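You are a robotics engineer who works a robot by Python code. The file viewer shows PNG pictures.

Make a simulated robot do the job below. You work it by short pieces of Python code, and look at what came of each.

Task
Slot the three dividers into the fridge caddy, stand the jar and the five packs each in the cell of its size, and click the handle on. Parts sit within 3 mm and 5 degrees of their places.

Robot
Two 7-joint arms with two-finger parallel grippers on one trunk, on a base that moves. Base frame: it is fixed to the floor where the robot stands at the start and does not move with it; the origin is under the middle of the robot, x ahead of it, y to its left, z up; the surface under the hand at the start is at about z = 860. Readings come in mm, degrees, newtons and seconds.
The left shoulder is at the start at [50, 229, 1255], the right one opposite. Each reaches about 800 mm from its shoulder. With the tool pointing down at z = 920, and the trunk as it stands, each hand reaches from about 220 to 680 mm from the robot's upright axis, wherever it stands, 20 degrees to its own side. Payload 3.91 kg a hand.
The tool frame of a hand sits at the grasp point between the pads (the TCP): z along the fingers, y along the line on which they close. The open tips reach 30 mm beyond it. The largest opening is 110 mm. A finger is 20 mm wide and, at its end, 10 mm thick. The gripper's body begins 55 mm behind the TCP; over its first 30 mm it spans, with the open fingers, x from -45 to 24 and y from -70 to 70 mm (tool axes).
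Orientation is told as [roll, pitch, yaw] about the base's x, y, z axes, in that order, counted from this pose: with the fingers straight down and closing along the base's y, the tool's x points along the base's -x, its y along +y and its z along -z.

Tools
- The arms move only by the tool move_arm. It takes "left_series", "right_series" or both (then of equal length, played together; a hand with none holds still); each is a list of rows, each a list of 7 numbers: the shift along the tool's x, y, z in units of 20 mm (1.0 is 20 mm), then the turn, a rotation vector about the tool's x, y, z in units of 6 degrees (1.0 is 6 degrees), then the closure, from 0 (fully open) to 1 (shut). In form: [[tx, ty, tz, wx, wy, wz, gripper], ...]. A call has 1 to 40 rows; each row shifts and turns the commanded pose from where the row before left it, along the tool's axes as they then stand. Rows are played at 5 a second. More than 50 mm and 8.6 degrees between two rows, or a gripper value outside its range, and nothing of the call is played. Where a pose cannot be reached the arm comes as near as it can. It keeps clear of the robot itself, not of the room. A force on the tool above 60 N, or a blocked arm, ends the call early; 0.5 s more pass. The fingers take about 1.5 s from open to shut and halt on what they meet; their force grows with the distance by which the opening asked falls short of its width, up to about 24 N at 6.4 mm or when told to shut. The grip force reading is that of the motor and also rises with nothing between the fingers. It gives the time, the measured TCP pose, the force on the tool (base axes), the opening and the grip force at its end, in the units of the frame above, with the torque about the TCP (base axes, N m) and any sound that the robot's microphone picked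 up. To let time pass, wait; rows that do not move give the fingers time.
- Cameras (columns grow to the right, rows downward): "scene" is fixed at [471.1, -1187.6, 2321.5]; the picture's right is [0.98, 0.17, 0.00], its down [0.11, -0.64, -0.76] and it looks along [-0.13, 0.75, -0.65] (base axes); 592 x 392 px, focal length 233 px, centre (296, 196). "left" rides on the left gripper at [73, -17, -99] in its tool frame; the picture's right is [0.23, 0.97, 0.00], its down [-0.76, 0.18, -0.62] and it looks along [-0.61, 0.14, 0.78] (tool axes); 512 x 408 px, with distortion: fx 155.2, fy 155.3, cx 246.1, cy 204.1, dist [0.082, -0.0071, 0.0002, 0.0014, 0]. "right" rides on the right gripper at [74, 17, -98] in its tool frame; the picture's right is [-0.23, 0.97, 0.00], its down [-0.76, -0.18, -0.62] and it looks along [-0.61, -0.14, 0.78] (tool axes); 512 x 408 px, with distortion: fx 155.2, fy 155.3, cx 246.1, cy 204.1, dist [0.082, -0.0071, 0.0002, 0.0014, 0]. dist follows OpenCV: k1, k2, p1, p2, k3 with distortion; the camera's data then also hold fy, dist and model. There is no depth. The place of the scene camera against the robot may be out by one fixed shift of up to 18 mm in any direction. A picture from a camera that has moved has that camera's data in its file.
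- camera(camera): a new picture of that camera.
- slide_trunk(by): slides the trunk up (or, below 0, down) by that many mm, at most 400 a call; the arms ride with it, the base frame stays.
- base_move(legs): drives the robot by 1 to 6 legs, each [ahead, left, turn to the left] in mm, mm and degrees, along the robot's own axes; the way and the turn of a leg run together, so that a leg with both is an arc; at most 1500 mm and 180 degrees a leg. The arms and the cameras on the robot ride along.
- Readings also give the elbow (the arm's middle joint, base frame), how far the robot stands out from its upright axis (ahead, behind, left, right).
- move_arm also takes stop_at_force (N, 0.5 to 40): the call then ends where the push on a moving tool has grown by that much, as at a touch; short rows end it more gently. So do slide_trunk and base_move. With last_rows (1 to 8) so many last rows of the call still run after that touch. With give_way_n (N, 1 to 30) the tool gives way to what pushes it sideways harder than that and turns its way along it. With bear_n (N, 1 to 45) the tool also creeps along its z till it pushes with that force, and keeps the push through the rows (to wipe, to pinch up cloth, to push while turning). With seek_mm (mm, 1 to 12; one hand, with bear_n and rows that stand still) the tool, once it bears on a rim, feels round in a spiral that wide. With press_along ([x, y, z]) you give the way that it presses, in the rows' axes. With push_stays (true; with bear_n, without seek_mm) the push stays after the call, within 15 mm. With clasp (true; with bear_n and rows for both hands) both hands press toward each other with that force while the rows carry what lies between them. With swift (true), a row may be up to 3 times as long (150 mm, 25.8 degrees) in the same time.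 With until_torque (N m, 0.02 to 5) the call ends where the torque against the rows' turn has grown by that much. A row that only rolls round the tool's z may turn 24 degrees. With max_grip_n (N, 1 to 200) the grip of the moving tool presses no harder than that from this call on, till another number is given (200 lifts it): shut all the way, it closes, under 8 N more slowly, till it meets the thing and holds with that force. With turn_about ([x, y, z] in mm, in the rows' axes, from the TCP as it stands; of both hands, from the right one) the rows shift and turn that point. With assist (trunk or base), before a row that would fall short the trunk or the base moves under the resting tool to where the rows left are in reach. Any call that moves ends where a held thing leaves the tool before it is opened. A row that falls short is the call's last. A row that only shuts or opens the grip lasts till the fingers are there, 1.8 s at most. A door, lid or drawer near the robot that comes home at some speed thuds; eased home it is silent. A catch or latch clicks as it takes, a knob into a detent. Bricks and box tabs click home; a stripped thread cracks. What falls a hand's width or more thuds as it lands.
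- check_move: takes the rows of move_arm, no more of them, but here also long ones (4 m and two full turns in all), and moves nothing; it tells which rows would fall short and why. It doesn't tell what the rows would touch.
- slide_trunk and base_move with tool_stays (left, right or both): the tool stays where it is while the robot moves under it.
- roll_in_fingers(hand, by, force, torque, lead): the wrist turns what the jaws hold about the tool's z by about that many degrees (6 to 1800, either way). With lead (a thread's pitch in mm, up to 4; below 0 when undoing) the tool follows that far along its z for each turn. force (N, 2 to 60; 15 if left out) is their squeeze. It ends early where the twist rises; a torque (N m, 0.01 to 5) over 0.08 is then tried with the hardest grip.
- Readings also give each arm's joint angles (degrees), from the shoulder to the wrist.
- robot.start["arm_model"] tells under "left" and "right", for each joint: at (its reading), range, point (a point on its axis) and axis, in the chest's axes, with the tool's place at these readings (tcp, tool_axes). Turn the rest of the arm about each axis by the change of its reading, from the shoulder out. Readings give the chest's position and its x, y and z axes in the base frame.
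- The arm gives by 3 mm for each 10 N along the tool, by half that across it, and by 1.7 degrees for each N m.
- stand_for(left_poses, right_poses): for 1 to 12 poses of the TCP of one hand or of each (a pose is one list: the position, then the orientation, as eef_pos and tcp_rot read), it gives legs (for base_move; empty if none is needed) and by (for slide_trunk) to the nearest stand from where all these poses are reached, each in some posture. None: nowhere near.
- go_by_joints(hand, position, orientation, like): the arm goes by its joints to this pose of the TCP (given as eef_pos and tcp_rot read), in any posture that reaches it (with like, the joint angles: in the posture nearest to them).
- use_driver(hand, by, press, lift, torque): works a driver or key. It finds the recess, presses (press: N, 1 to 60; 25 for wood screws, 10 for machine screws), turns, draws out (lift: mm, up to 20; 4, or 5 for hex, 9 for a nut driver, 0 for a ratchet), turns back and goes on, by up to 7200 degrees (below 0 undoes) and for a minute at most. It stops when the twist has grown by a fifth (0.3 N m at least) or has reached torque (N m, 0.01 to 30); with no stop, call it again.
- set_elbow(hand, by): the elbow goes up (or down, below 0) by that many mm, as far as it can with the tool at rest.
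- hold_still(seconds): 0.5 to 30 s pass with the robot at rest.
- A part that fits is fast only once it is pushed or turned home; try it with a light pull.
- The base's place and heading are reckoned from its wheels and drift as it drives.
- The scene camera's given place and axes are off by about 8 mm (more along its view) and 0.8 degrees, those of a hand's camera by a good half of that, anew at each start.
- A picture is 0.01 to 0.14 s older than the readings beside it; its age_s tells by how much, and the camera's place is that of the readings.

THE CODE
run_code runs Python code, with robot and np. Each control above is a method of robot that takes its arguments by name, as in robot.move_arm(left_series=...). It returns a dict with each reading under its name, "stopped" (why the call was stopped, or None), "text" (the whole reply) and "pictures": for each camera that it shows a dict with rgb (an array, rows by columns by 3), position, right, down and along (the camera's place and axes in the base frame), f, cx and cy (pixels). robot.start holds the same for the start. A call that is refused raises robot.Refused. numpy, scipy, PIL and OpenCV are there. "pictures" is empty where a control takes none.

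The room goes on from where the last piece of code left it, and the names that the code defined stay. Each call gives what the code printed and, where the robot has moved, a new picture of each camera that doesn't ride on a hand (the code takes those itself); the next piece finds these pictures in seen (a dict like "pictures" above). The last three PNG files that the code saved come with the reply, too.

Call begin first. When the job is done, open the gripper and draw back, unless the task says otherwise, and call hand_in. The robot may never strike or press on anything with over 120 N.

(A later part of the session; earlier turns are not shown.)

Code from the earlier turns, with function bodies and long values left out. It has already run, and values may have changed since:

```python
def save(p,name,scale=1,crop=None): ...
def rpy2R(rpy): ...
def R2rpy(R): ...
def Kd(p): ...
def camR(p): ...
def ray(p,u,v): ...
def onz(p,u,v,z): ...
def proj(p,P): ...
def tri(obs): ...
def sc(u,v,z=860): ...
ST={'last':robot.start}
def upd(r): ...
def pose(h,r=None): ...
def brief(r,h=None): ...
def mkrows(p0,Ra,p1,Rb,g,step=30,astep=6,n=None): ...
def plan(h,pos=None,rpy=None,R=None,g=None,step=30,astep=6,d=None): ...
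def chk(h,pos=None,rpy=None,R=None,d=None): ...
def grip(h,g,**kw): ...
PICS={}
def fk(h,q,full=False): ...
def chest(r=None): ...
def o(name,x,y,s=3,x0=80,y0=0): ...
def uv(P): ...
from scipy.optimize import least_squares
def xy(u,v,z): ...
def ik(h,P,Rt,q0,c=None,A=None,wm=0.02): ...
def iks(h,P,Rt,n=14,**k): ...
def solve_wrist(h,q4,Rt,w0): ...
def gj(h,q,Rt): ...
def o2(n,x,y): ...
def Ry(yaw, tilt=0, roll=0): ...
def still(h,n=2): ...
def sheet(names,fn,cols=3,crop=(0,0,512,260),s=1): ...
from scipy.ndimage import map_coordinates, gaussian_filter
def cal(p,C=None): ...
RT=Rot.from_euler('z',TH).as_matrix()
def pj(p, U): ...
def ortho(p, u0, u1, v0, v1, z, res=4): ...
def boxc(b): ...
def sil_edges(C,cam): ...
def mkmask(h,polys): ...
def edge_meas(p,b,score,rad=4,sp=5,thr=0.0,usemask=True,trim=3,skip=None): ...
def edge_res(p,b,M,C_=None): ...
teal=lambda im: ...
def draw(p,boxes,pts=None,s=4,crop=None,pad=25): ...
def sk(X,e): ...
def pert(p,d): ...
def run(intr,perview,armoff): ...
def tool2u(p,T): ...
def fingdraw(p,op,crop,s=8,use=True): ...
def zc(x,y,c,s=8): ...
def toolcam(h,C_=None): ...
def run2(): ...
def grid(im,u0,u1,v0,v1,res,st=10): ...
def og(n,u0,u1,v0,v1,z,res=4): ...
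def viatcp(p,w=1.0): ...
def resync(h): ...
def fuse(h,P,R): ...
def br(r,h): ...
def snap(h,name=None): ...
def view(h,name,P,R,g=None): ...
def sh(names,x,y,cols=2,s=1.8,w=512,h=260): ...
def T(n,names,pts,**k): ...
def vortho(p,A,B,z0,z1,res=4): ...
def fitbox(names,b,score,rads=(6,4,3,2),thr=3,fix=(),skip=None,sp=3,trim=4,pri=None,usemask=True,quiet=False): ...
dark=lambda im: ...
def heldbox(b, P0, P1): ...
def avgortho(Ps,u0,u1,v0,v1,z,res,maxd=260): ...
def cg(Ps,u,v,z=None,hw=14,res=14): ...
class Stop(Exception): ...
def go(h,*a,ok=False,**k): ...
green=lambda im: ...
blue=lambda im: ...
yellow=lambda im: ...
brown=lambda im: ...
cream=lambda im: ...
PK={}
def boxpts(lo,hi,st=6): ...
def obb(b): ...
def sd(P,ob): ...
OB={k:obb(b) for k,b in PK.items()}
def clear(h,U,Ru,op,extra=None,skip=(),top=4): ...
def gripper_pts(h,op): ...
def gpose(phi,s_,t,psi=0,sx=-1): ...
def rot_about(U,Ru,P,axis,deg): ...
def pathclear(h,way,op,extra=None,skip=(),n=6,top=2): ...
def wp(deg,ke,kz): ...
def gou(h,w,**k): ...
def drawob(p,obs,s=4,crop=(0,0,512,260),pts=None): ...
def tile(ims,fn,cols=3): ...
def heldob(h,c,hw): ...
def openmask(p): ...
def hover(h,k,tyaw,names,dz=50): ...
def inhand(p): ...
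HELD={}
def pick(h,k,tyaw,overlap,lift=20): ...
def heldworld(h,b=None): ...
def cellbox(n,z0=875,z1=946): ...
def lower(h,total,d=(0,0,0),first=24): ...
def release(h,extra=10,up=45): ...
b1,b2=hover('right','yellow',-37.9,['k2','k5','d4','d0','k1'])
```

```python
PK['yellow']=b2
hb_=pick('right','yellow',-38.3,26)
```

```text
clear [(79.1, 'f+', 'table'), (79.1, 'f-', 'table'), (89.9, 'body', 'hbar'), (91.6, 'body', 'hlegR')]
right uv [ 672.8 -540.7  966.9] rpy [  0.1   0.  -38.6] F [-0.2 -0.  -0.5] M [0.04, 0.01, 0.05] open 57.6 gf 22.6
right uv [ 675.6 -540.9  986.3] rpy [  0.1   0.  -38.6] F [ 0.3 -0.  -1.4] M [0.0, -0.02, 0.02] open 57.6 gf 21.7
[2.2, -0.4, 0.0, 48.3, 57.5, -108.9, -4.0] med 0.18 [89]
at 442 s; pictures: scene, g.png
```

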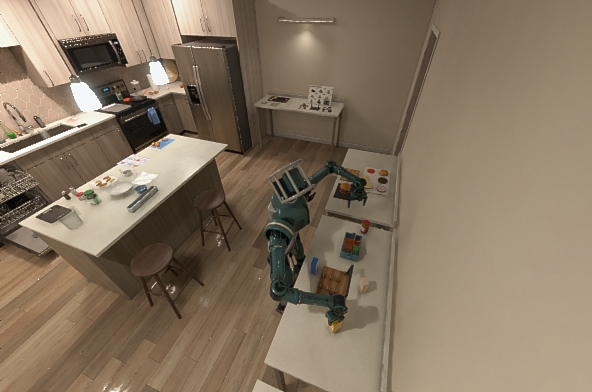

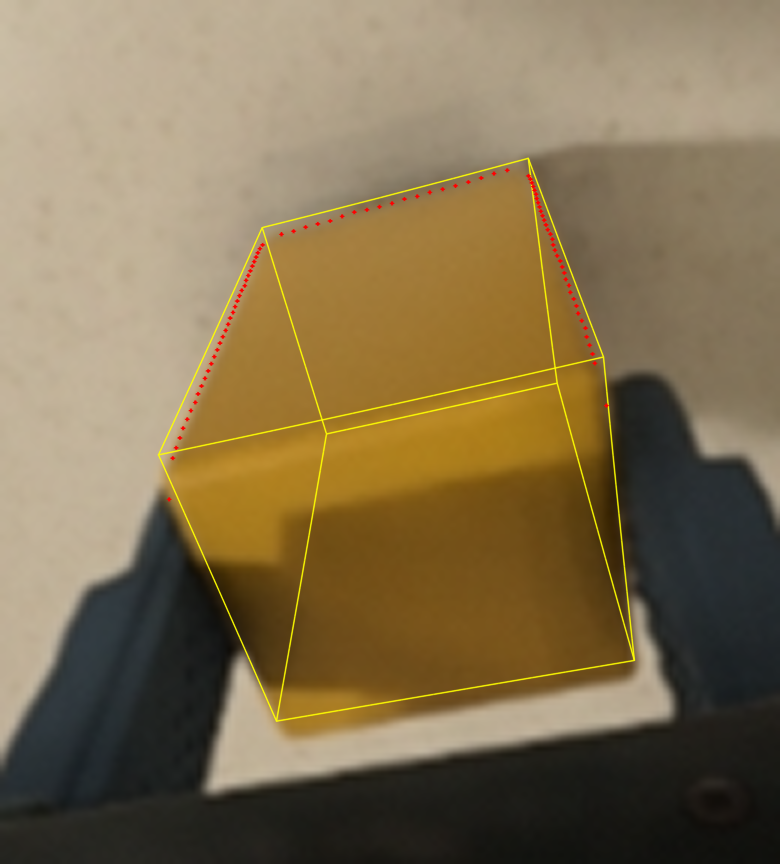

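```python
HELD['right']=np.array([2.3,0,0,49,57.6,-107.5,-3])
go('right',d=[0,0,60],step=12,q=True)
go('right',xy(600,-470,1090),R=Ry(-45),step=12,astep=3,q=True)
go('right',xy(600,-150,1105),R=Ry(-70),step=12,astep=3,q=True)
go('right',xy(648.5,31.1,1105),R=Ry(-90),step=12,astep=3,q=True)
print(ST['last']['right_joint angles']);chk('right',xy(648.5,31.1,980))
go('right',xy(648.5,31.1,1057),step=8,hold=2,stop_at_force=4)
snap('right','i0')
tile([draw(PICS['i0'],[heldworld('right')],s=5,pad=35),og('i0',600,700,0,90,948,8)],'o.png',2)
```

```text
[89.7, -8.4, -83.0, 70.3, 86.9, -96.3, 168.7]
every row is in reach
right uv [ 648.5   32.3 1059.7] rpy [  0.2  -0.1 -90.3] F [-1.4 -0.5 -1.8] M [-0.03, 0.05, -0.02] open 57.6 gf 22.2
at 458 s; pictures: scene, o.png
```

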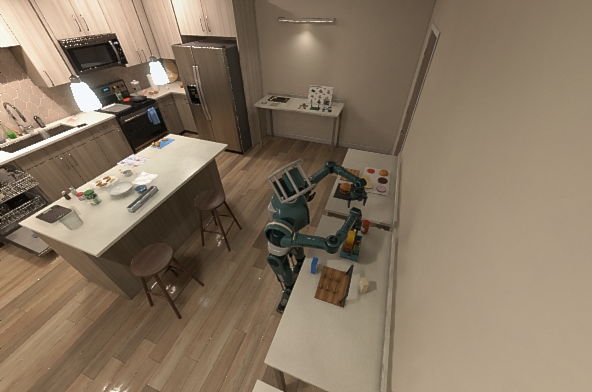

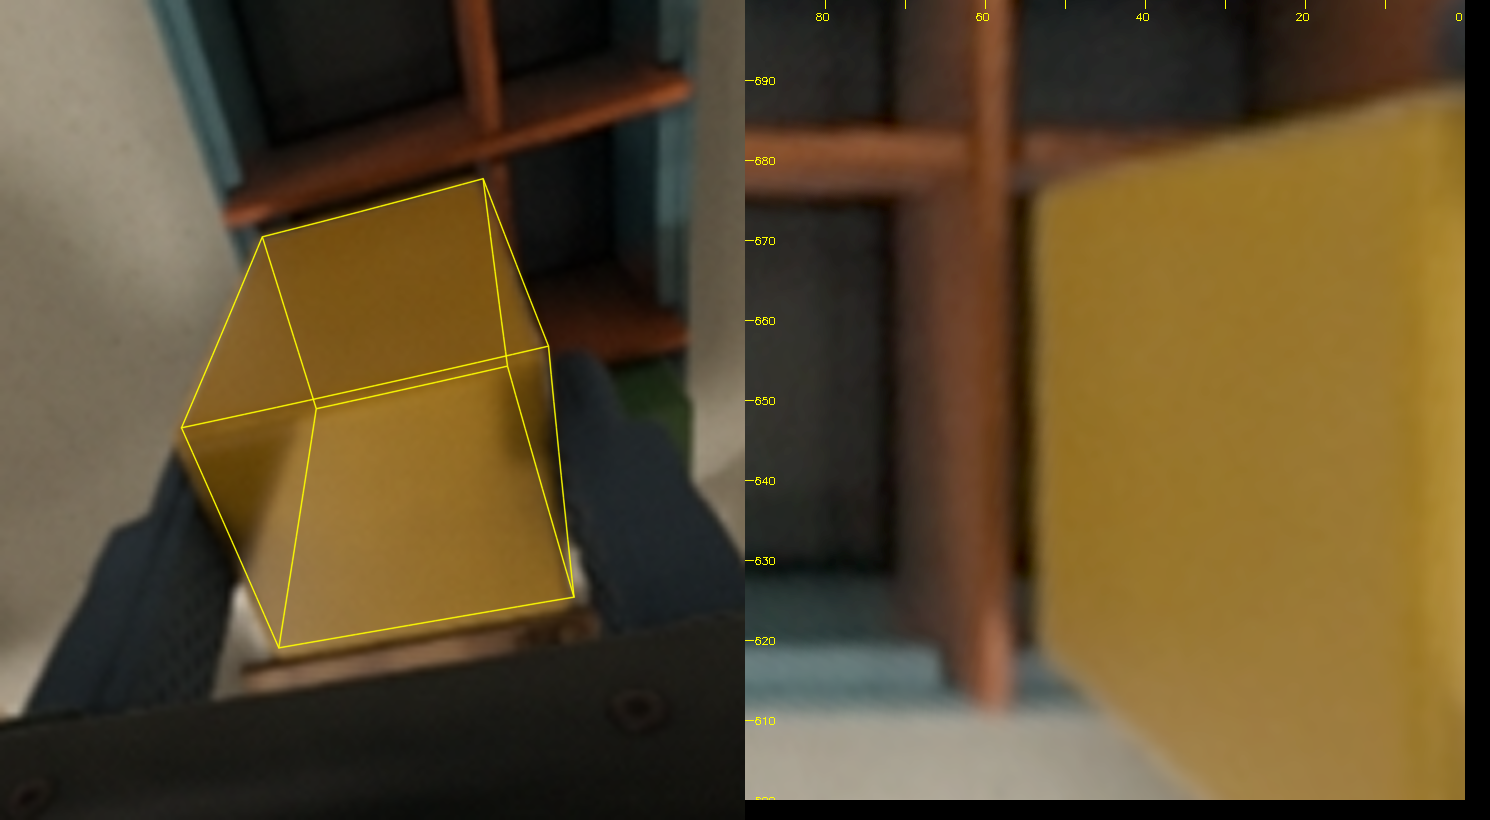

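```python
ok=lower('right',74,(0.6,-0.8,0))
snap('right','i0')
tile([draw(PICS['i0'],[heldworld('right')],s=5,pad=35)],'g.png',1)
```

```text
right uv [648.7  30.3 983.2] rpy [  0.2  -0.1 -90.3] F [-0.2  0.5  1.4] M [-0.03, -0.02, 0.03] open 57.6 gf 22.1
  > stopped in row 10 (right hand): the force on the tool changed by as much as was asked; the commanded pose now lies on the row's line, as far along as the tool got
at 466 s; pictures: scene, g.png
```

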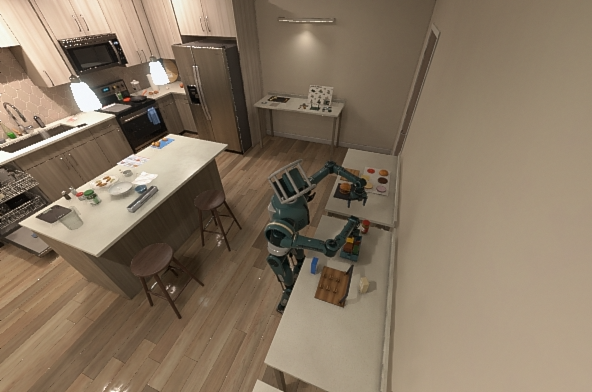

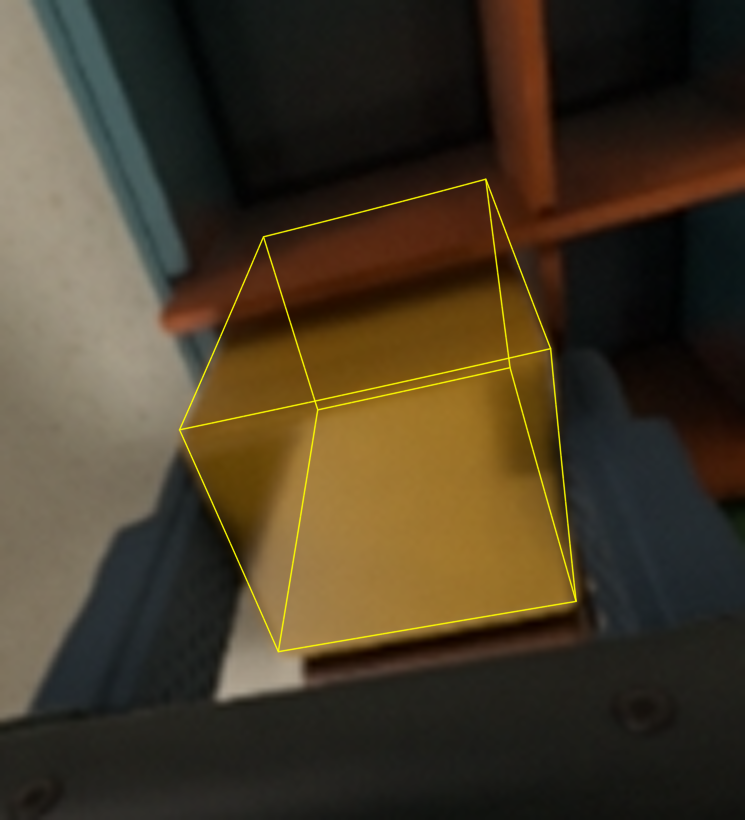

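```python
release('right')
OB['yellow_in']=obb([648.6,28.7,0,57.6,50,875,980])
go('right',d=[0,0,50],q=True)
view('right','m0',xy(660,0,1085),Ry(-45,0),g=0.0)
view('right','m1',xy(720,-40,1080),Ry(0,0))
go('right',xy(790,-220,1090),R=Ry(20),q=True)
b1,b2=hover('right','cream',23.8,['d1','d5','k4','k5','k3','cr2'])
tile([og('m1',600,740,-70,80,977,6),og('m0',600,740,-70,80,977,6)],'o.png',2)
```

```text
right uv [648.7  30.3 983.2] rpy [  0.2  -0.1 -90.3] F [-0.   0.2  0.2] M [0.03, -0.01, 0.02] open 68.1 gf 0.1
m0 [ 660.8   -1.  1085.3] [  0.4   0.3 -54.6] [87.9, -2.8, -84.2, 74.1, 86.4, -94.7, 121.2]
m1 [ 721.6  -39.7 1080.1] [  0.    0.2 -10.1] [88.9, -0.3, -86.0, 63.7, 87.5, -93.1, 64.0]
[798.6, -254.2, 23.9, 32.5, 50.6, 859.7, 970.9] med 0.3 [122, 126]
[798.7, -254.0, 23.9, 33.0, 50.4, 859.7, 970.7] med 0.35 [121, 124, 116, 92, 111, 119, 75, 71]
[82.5, 23.2, -85.0, 62.5, 83.0, -88.8, 15.3]
at 479 s; pictures: scene, g.png, o.png
```

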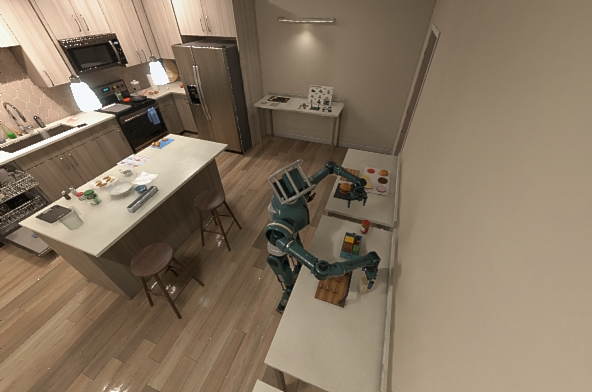

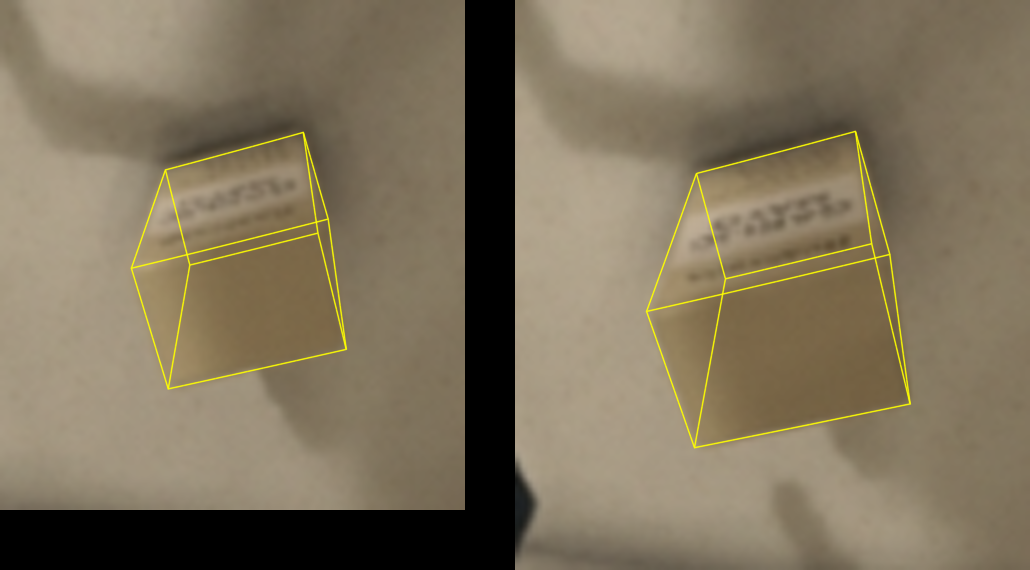

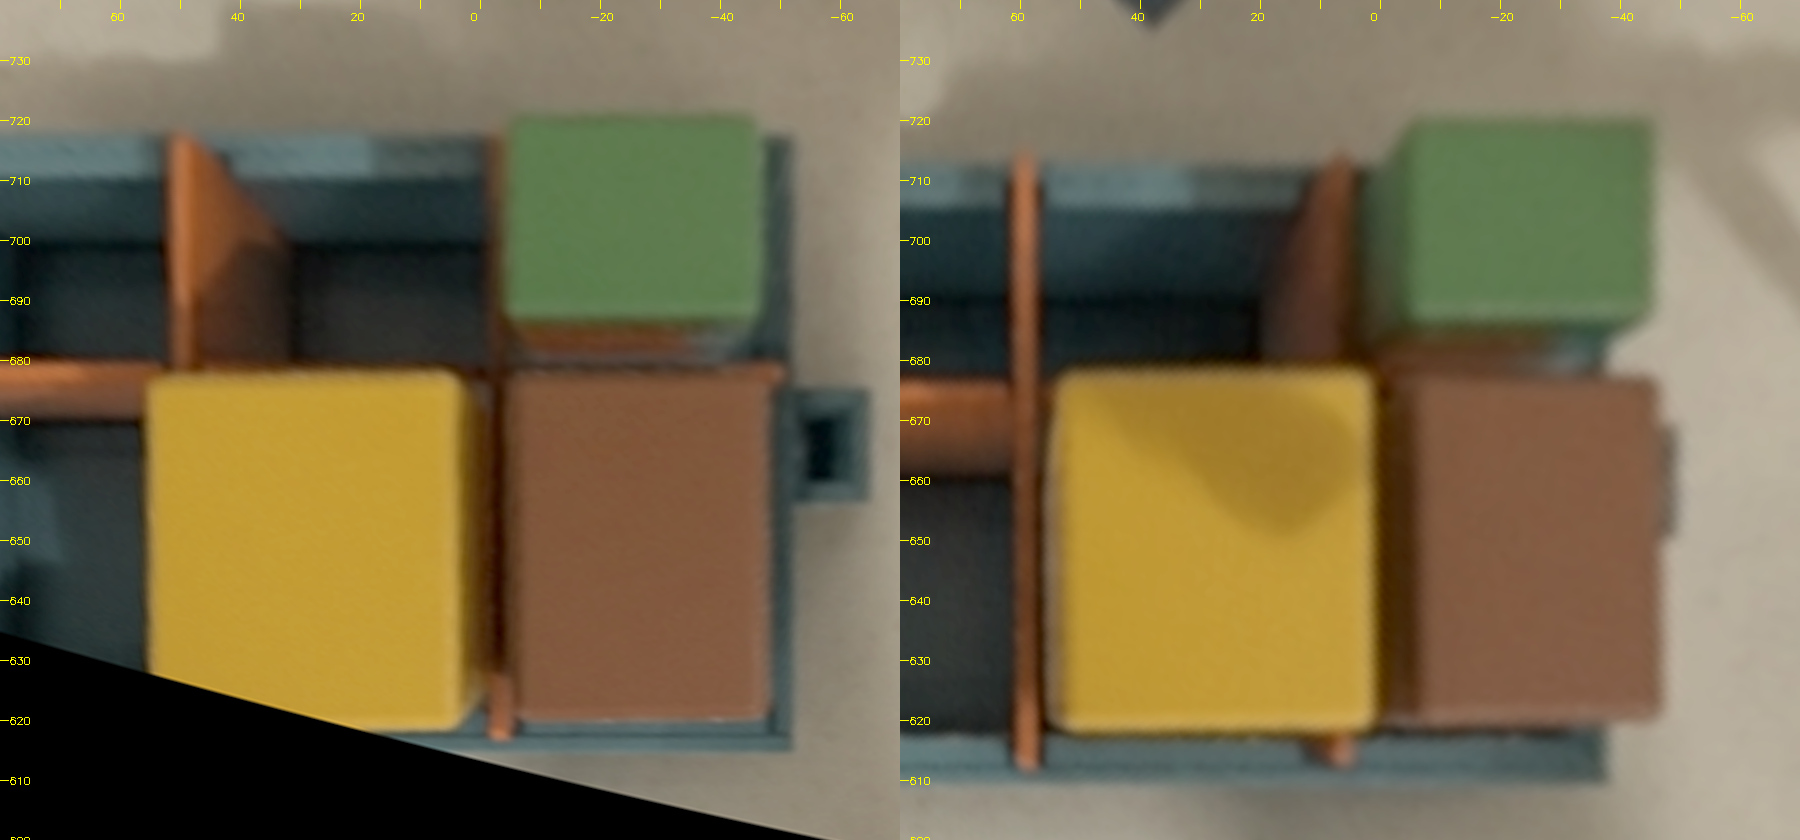

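```python
PK['cream']=b2
hb_=pick('right','cream',23.9,13,lift=6)
a=draw(inhand(PICS['ih']),[HELD['right']],s=6)
for d_ in ([0,15,0],[0,-15,0],[12,0,0],[-12,0,0]): go('right',d=d_,step=15,q=True)
go('right',hold=3)
p=inhand(snap('right','ih2'))
tile([a,draw(p,[HELD['right']],s=6)],'g.png',2)
```

```text
clear [(57.5, 'f+', 'hbar'), (62.2, 'f+', 'hlegL'), (62.5, 'body', 'hbar'), (71.6, 'body', 'hlegL')]
right uv [ 798.5 -255.2  988.4] rpy [ 0.2  0.  23.9] F [-0.5  0.3 -0.6] M [-0.03, -0.02, 0.02] open 50.5 gf 23.7
right uv [ 798.1 -253.8  993.1] rpy [ 0.3  0.1 23.9] F [-0.2  0.4 -2.1] M [-0.01, -0.01, 0.01] open 50.5 gf 23.0
[-0.5, 0.4, 0.0, 33.0, 50.4, -128.0, -17.0] med 0.3 [85]
right uv [ 799.2 -254.6  993.3] rpy [ 0.3  0.1 23.9] F [-0.2  0.3 -1.2] M [-0.0, 0.02, 0.03] open 50.5 gf 23.5
at 489 s; pictures: scene, g.png
```

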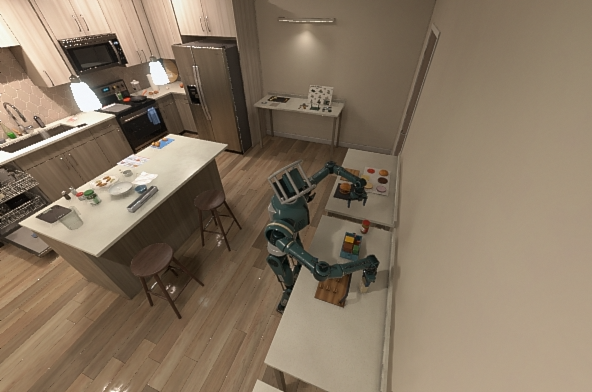

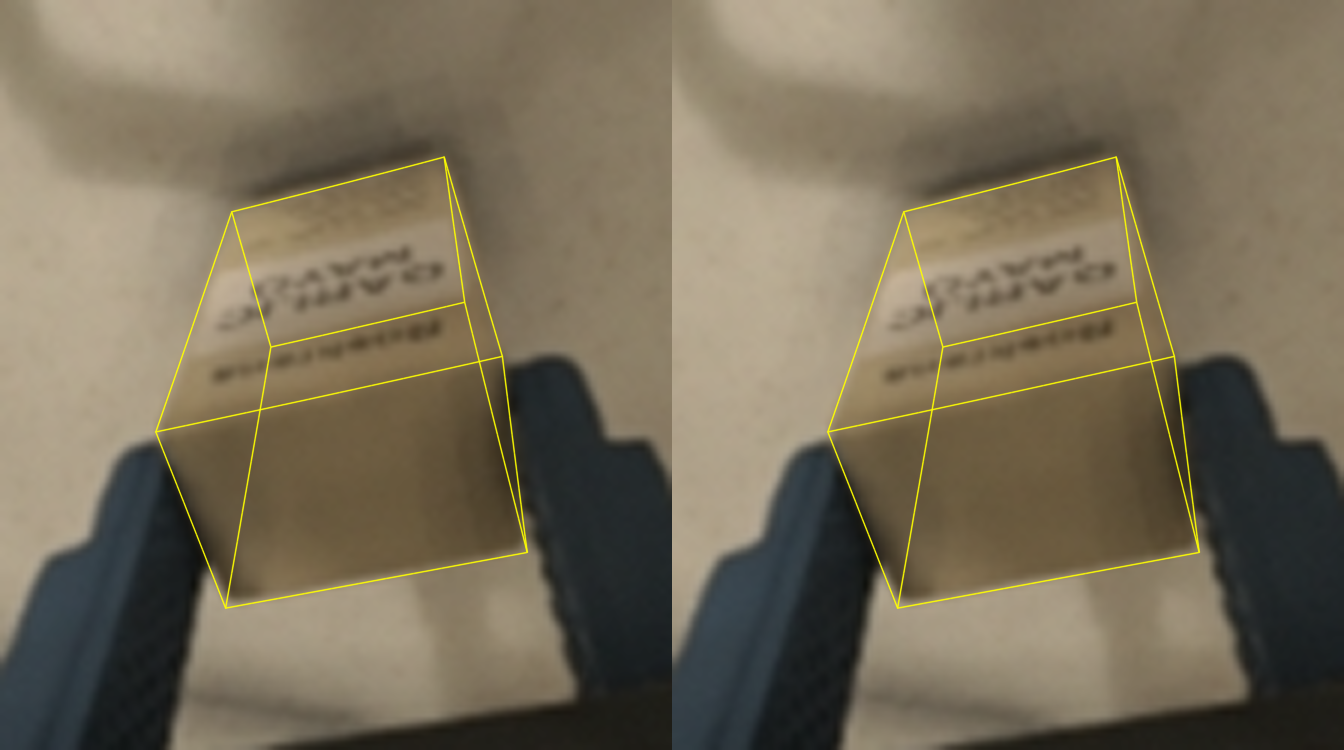

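```python
HELD['right']=np.array([-0.5,0,0,33,50.5,-128.5,-17.5])
go('right',d=[0,0,8],step=4,q=True)
go('right',xy(770,-115,1002),R=Ry(0),step=10,astep=2,q=True)
go('right',xy(765,-105,1118),step=10,q=True)
go('right',xy(704.1,28.7,1118),step=10,q=True)
chk('right',xy(704.1,28.7,1005))
go('right',xy(704.1,28.7,1079),step=6,hold=2,stop_at_force=3)
go('left',xy(721,200,1100),R=Ry(-90,-25),q=True)
view('left','i1',xy(721,150,1040),Ry(-90,-25))
snap('right','i0')
tile([draw(PICS['i0'],[heldworld('right')],s=5,pad=30),og('i0',660,740,-15,75,950,7),vortho('i1',(660,54),(745,54),915,1000,7)],'o.png',3)
```

```text
every row is in reach
right uv [ 703.4   28.5 1078.4] rpy [-0.1 -0.3 -0. ] F [-0.2 -0.2 -2.7] M [0.01, 0.02, -0.02] open 50.5 gf 23.6
i1 [ 720.1  150.6 1037.7] [ -0.1 -24.7 -99.8] [86.1, 54.5, -94.0, 87.4, 109.9, -69.9, -61.9]
at 505 s; pictures: scene, o.png
```

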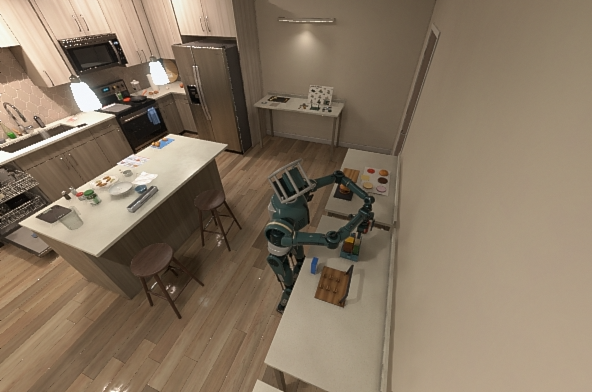

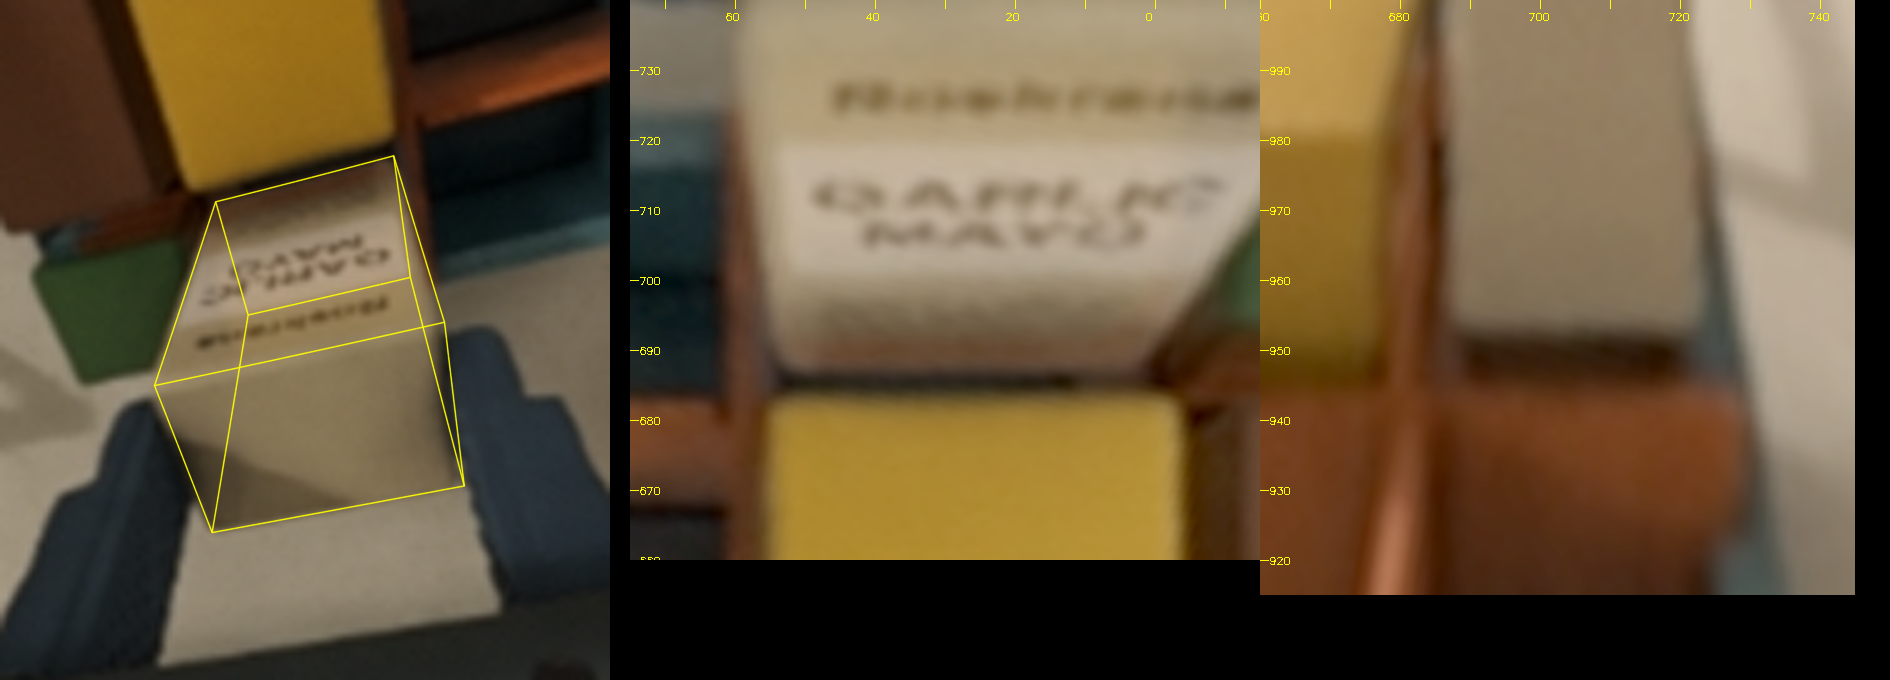

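```python
go('left',d=[0,30,15],q=True)
go('right',d=[-1.2,0.3,0],q=True)
go('right',d=[0,0,-24],step=2,stop_at_force=3,q=True)
go('right',d=[0,0,-43],step=4,stop_at_force=3,hold=1)
r=go('right',d=[0,0,-9],step=.7,stop_at_force=2.5,ok=True,hold=1,free=False)
snap('right','i0');snap('left','i1')
tile([draw(PICS['i0'],[heldworld('right')],s=5,pad=30),vortho('i1',(660,54),(745,54),915,1010,7)],'o.png',2)
```

```text
right uv [ 702.5   28.4 1010.9] rpy [-0.1 -0.3 -0. ] F [ 0.1  0.9 -0.9] M [0.0, 0.04, 0.0] open 50.5 gf 23.3
right uv [ 702.3   28.8 1005.5] rpy [-0.1 -0.3 -0. ] F [ 0.2 -1.2 -3.1] M [-0.02, -0.01, 0.03] open 50.5 gf 23.3
  > stopped in row 11 (right hand): the force on the tool changed by as much as was asked; the commanded pose now lies on the row's line, as far along as the tool got
at 515 s; pictures: scene, o.png
```

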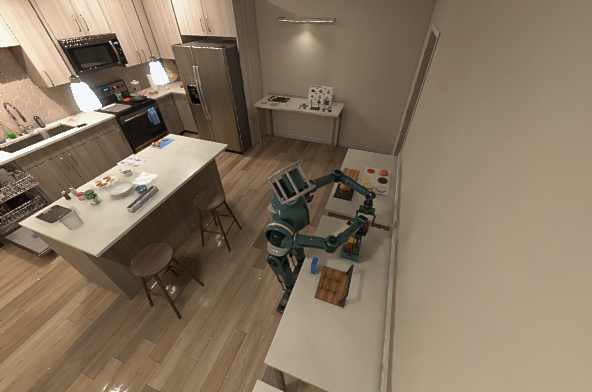

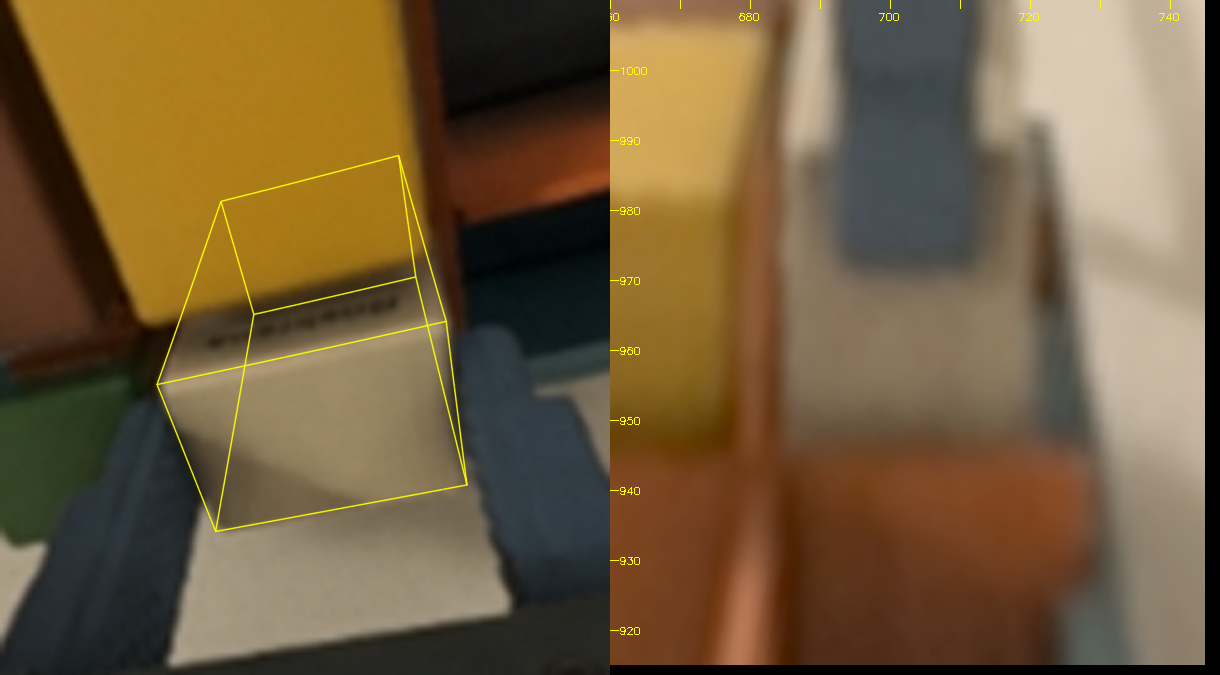

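```python
go('right',d=[0.5,0,1.5],hold=1,free=False)
release('right',extra=7,up=30)
OB['cream_in']=obb([703.6,28.7,0,34,51,875,987])
go('right',d=[0,0,45],q=True)
go('left',xy(640,260,1130),R=Ry(-60),q=True)
view('right','m1',xy(720,10,1085),Ry(0,0),g=0.0)
tile([og('m1',600,740,-70,80,982,6)],'o.png',1)
for h,ys in (('right',(90,-90)),('left',(90,-90))):
    for y in ys:
        q,er,m,el=ik(h,xy(463,-226,981),Ry(y),ST['last'][h+'_joint angles']);print(h,y,q,round(er,1),round(m),uv(el))
for h,ys in (('right',(90,-90)),('left',(90,-90))):
    for y in ys:
        q,er,m,el=ik(h,xy(703.6,92,996),Ry(y),ST['last'][h+'_joint angles']);print(h,y,q,round(er,1),round(m),uv(el))
```

```text
right uv [ 702.1   27.4 1006.5] rpy [-0.1 -0.3 -0. ] F [-0.2 -0.  -1. ] M [-0.01, -0.01, -0.01] open 50.5 gf 23.4
right uv [ 703.1   27.6 1007.7] rpy [-0.1 -0.3 -0. ] F [-0.   0.6  0.2] M [-0.01, -0.01, -0.02] open 57.4 gf 0.0
m1 [ 720.5    9.7 1085.8] [  0.4   0.  -10.1] [87.2, -10.6, -79.9, 52.5, 81.6, -96.4, 62.3]
right 90 [  81.7   43.2 -104.2  141.8   70.5  -82.7   10.6] 0.0 2 [ 499.3 -521.2 1215.6]
right -90 [  33.4   38.   -56.9  141.9   55.7 -115.   172. ] 4.2 0 [ 412.5 -500.8 1048.2]
left 90 [ 122.5  -23.  -127.6   99.8  137.5  -37.4  172. ] 32.6 0 [ 505.3   -0.9 1394.5]
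left -90 [ 81.9 -11.1 -99.9 100.5  80.6 -83.3  22.8] 0.0 12 [ 560.3   55.8 1209.2]
right 90 [ 80.9 -23.  -90.   39.4  81.7 -82.1 -27.3] 14.9 0 [ 537.4 -183.7 1211.1]
right -90 [ 80.9 -23.  -90.   39.4  81.7 -82.1 152.7] 14.9 0 [ 537.4 -183.7 1211.1]
left 90 [  91.2   39.3 -104.1   93.4   90.2  -76.6  143.9] 0.0 28 [ 515.6  316.2 1255.3]
left -90 [ 84.7  40.1 -95.   93.4  85.4 -81.8 -36.3] 0.0 33 [ 512.   319.4 1230.2]
at 522 s; pictures: scene, o.png
```

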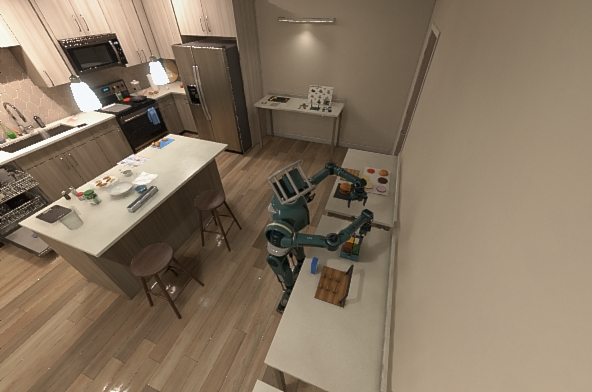

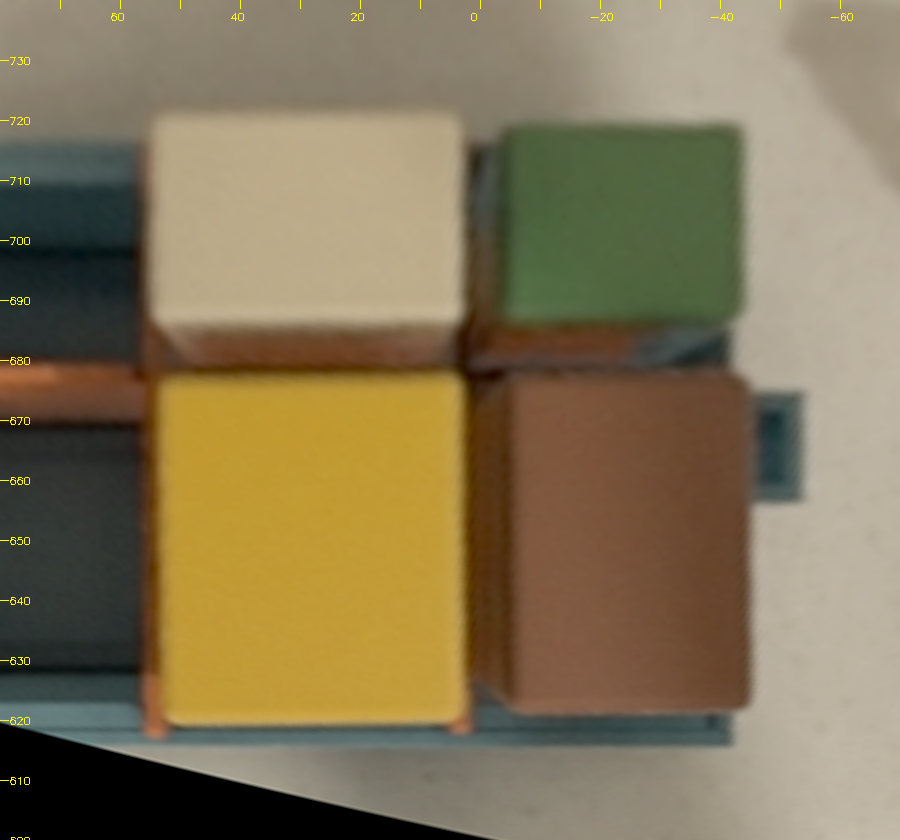

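```python
go('right',xy(700,-200,1120),R=Ry(20),q=True)
go('right',xy(660,-520,1130),R=Ry(30),q=True)
go('left',xy(540,50,1110),R=Ry(-80),g=0.0,q=True)
chk('left',xy(463,-226,1075),R=Ry(-90));
b1,b2=hover('left','blue',-90,['k0','k4','d5','d2','k3','cr8'])
chk('left',xy(463,-226,980),R=Ry(-90))
```

```text
every row is in reach
[464.8, -225.8, -1.5, 32.5, 58.4, 859.7, 975.0] med 0.25 [134, 134]
[464.1, -225.4, -1.1, 32.2, 58.4, 859.7, 976.3] med 0.36 [134, 134, 68, 134, 131, 105, 72, 97]
[93.5, -12.1, -100.2, 101.9, 91.2, -78.7, 23.5]
every row is in reach
at 533 s; pictures: scene, g.png
```

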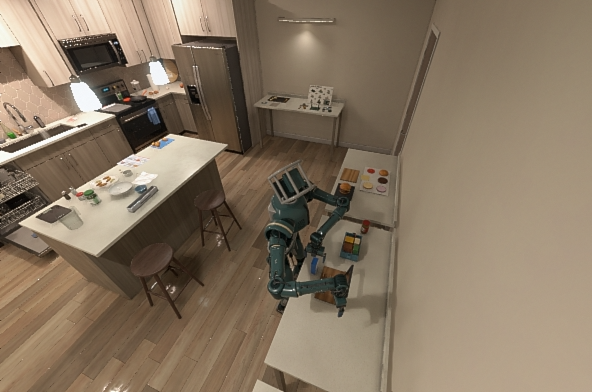

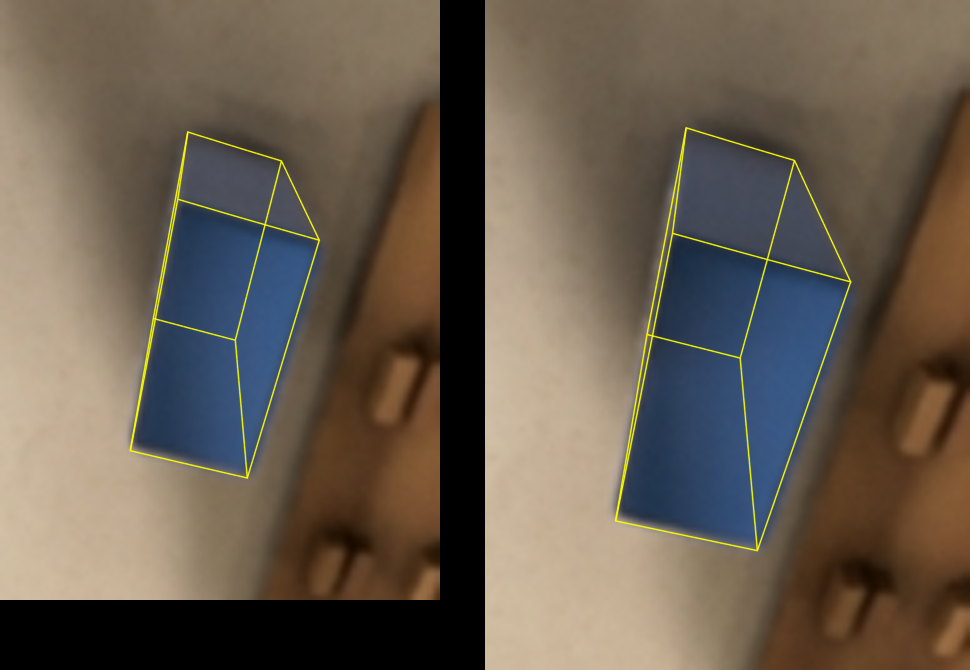

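```python
b2[0:2]=(464.6,-225.7);PK['blue']=b2
hb_=pick('left','blue',-91.2,30)
```

```text
clear [(74.3, 'f+', 'board'), (86.8, 'f+', 'table'), (86.8, 'f-', 'table'), (108.4, 'f-', 'board')]
left uv [ 464.  -226.1  976.4] rpy [  0.    0.2 -91.3] F [-0.1  0.4  0.5] M [0.0, -0.01, 0.03] open 34.6 gf 23.2
left uv [ 464.3 -225.9  995. ] rpy [  0.    0.2 -91.3] F [-0.2  0.5 -2.4] M [0.01, 0.0, -0.04] open 34.6 gf 23.9
[0.4, 0.1, 0.0, 58.4, 32.2, -116.6, 0.0] med 0.11 [55]
at 541 s; pictures: scene, g.png
```

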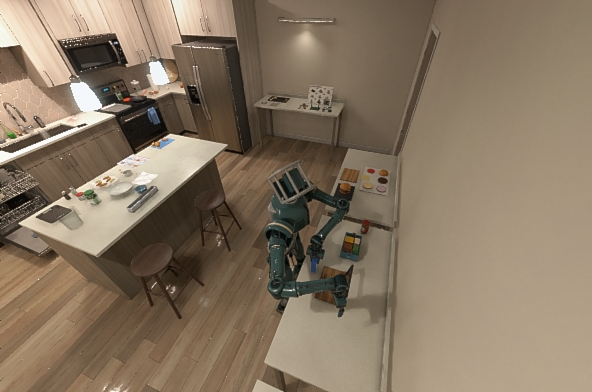

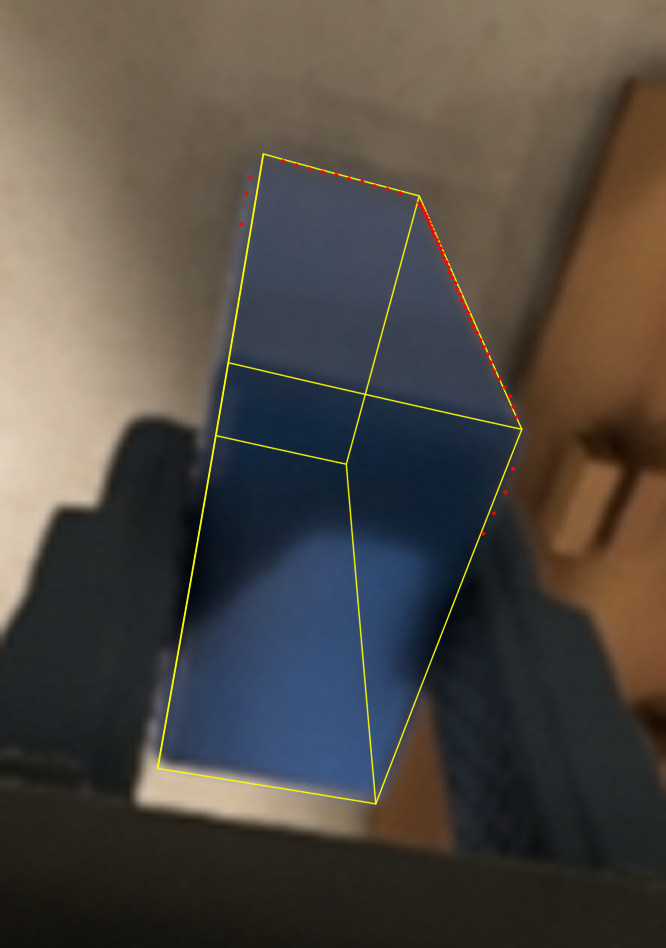

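```python
HELD['left']=np.array([0,0,0,58.6,34.6,-116.6,0])
go('left',xy(530,0,1000),R=Ry(-90),step=12,q=True)
go('left',xy(545,92,1000),step=12,q=True)
go('left',xy(555,92,1080),step=12,q=True)
go('left',xy(703.6,92,1080),step=12,q=True)
go('left',xy(703.6,92,1066),step=5,hold=2,stop_at_force=3)
go('right',xy(570,-150,1110),R=Ry(20,-20),q=True)
chk('right',xy(575,40,1060),R=Ry(10,-28))
view('right','i1',xy(575,40,1060),Ry(10,-28))
snap('left','i0')
tile([og('i0',665,745,95,150,931,7),og('i0',665,745,95,150,949,7),vortho('i1',(686,145),(686,40),915,1000,7)],'o.png',3)
```

```text
left uv [ 703.    92.3 1065.1] rpy [ -0.1  -0.1 -89.9] F [-0.5  0.  -1.9] M [-0.01, 0.01, 0.02] open 34.6 gf 23.6
every row is in reach
i1 [ 572.4   40.9 1060.7] [ -0.1 -28.1   0. ] [83.3, -7.2, -89.5, 102.4, 55.9, -96.9, 96.9]
at 559 s; pictures: scene, o.png
```

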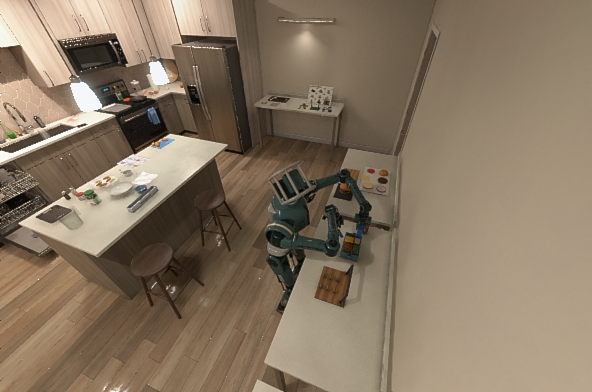

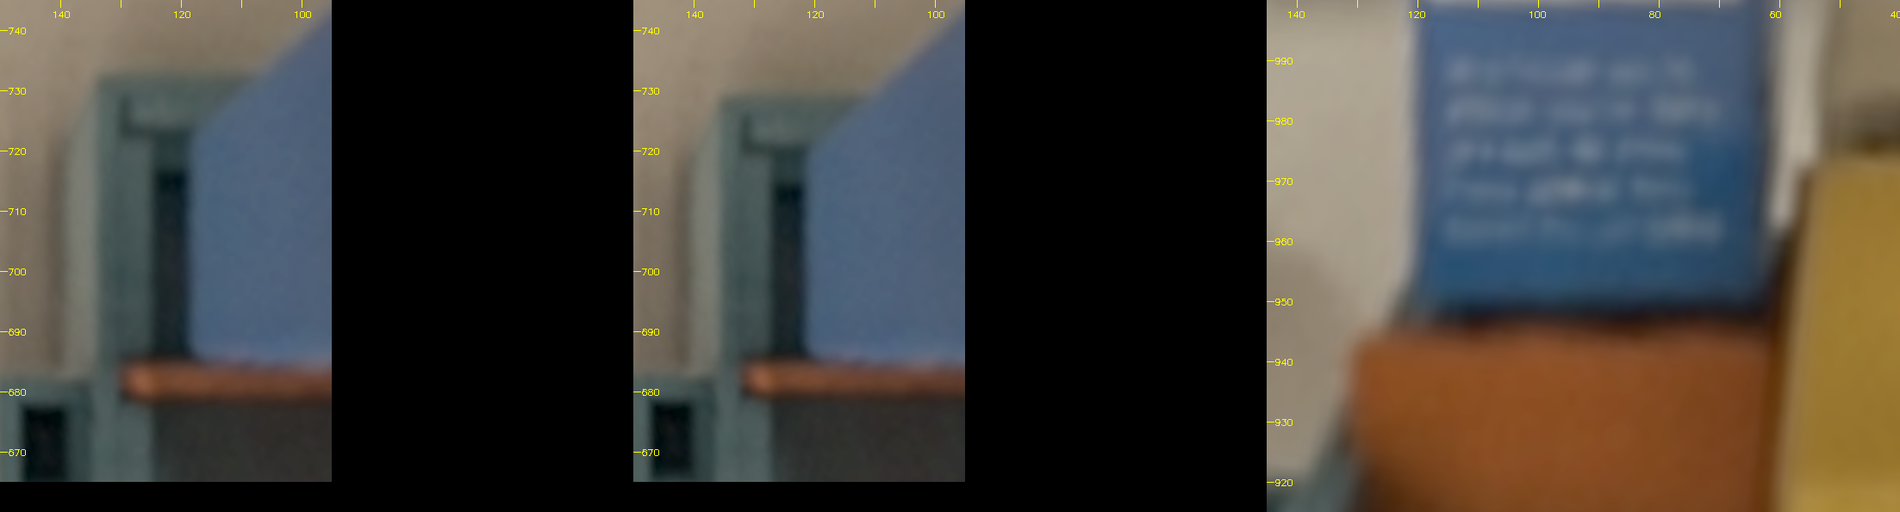

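```python
go('right',xy(560,-60,1100),R=Ry(20,-25),q=True)
ok=lower('left',74,(0.6,0.6,0))
snap('left','i0')
tile([draw(PICS['i0'],[heldworld('left')],s=5,pad=35)],'g.png',1)
```

```text
left uv [704.   93.  992.8] rpy [ -0.1   0.  -89.9] F [-0.4 -0.6 -1.4] M [0.02, -0.01, 0.0] open 34.6 gf 24.1
  > stopped in row 8 (left hand): the force on the tool changed by as much as was asked; the commanded pose now lies on the row's line, as far along as the tool got
at 569 s; pictures: scene, g.png
```

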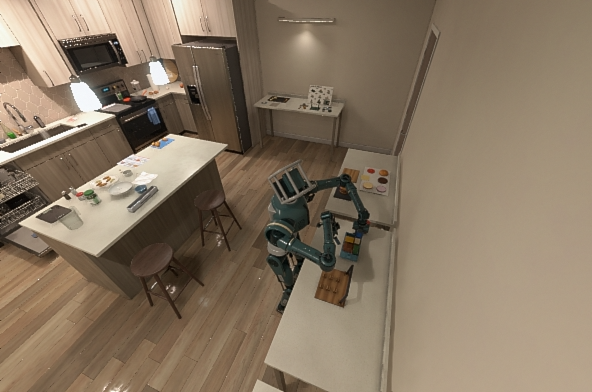

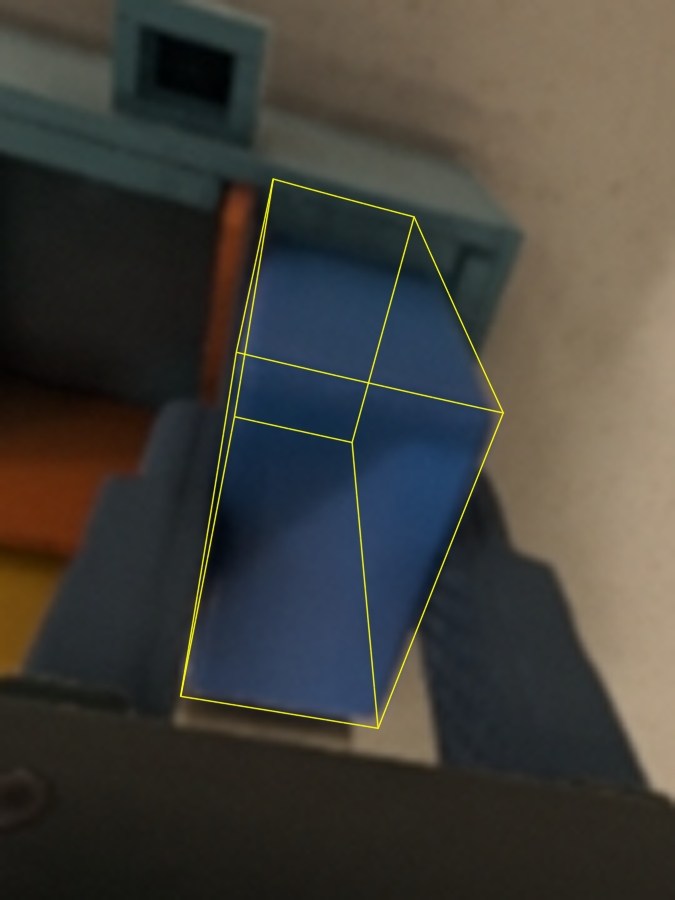

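```python
release('left',extra=10)
OB['blue_in']=obb([703.6,92,0,35,59,875,992])
go('left',d=[0,0,40],q=True)
go('left',xy(741,246,1075),R=Ry(-45),g=0.0,q=True,hold=2);snap('left','h0')
go('left',xy(741,246,1020),q=True,hold=2,step=15);snap('left','h1')
red=lambda im:im[...,0]-im[...,1]
def circ_meas(p,c,r,score,rad=4,thr=3,angs=None):
    pc=cal(p);S=score(p['rgb'].astype(float));cam=RT.T@pc['position'];out=[]
    a0=np.arctan2(c[1]-cam[1],c[0]-cam[0])
    for a in (a0+np.radians(np.arange(-95,96,5)) if angs is None else angs):
        X=np.array([c[0]+r*np.cos(a),c[1]+r*np.sin(a),c[2]]);q,q2=pj(pc,np.array([X,X+[-np.sin(a),np.cos(a),0]]));cc=pj(pc,np.array(c))[0]
        if not(6<q[0]<506 and 6<q[1]<402): continue
        d=q2-q;n=np.array([d[1],-d[0]])/np.linalg.norm(d)
        if n@(q-cc)<0:n=-n
        s=np.arange(-rad-2,rad+2.01,.25);pr_=map_coordinates(S,[q[1]+s*n[1],q[0]+s*n[0]],order=1,mode='nearest')
        g=-np.gradient(gaussian_filter(pr_,2),s);k=8+np.argmax(g[8:-8])
        if g[k]<thr or k in (8,len(s)-9): continue
        w=np.maximum(g[k-5:k+6]-g[k]*.5,0);out.append((a,*(q+(w*s[k-5:k+6]).sum()/w.sum()*n),*n))
    return np.array(out).reshape(-1,5)
def fitcirc(names,x,score,fix=()):
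    x=np.array(x,float);fr=[i for i in range(4) if i not in fix];Ps=[PICS[n] if isinstance(n,str) else n for n in names]
    for rad in (4,3,2):
        Ms=[circ_meas(p,x[:3],x[3],score,rad) for p in Ps]
        def f(y):
            xx=x.copy();xx[fr]=y
            return np.concatenate([((pj(cal(p),np.c_[xx[0]+xx[3]*np.cos(M[:,0]),xx[1]+xx[3]*np.sin(M[:,0]),np.full(len(M),xx[2])])-M[:,1:3])*M[:,3:5]).sum(1) for p,M in zip(Ps,Ms)])
        s=least_squares(f,x[fr],loss='cauchy',f_scale=.6);x[fr]=s.x
    print(x.round(1).tolist(),np.median(np.abs(s.fun)).round(2),[len(M) for M in Ms]);return x
J=fitcirc(['h0','h1','j3','j4','j5','j6'],[741,246,970,28],red)
J2=fitcirc(['h0','h1'],J,red,fix=(2,3))
tile([vortho('j3',(J[0]-8,290),(J[0]-8,200),850,990,5),vortho('cr0',(785,J[1]-10),(695,J[1]-10),850,990,5),og('h1',700,785,205,290,J[2],7)],'o.png',3)
print(clear('left',np.array([648.6,92,999.5]),RT.T@Ry(-45),61,skip=['jar']))
```

```text
left uv [703.7  93.1 991.3] rpy [ -0.1   0.  -89.9] F [0.8 0.1 0.3] M [-0.01, 0.02, 0.05] open 44.8 gf 0.0
[741.1, 246.1, 971.0, 27.8] 0.29 [39, 39, 39, 39, 39, 39]
[741.4, 246.1, 971.0, 27.8] 0.43 [39, 39]
[(1.8, 'f+', 'blue_in'), (2.6, 'f-', 'yellow_in'), (23.5, 'f+', 'LDin'), (23.5, 'f-', 'S1in')]
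at 577 s; pictures: scene, o.png
```

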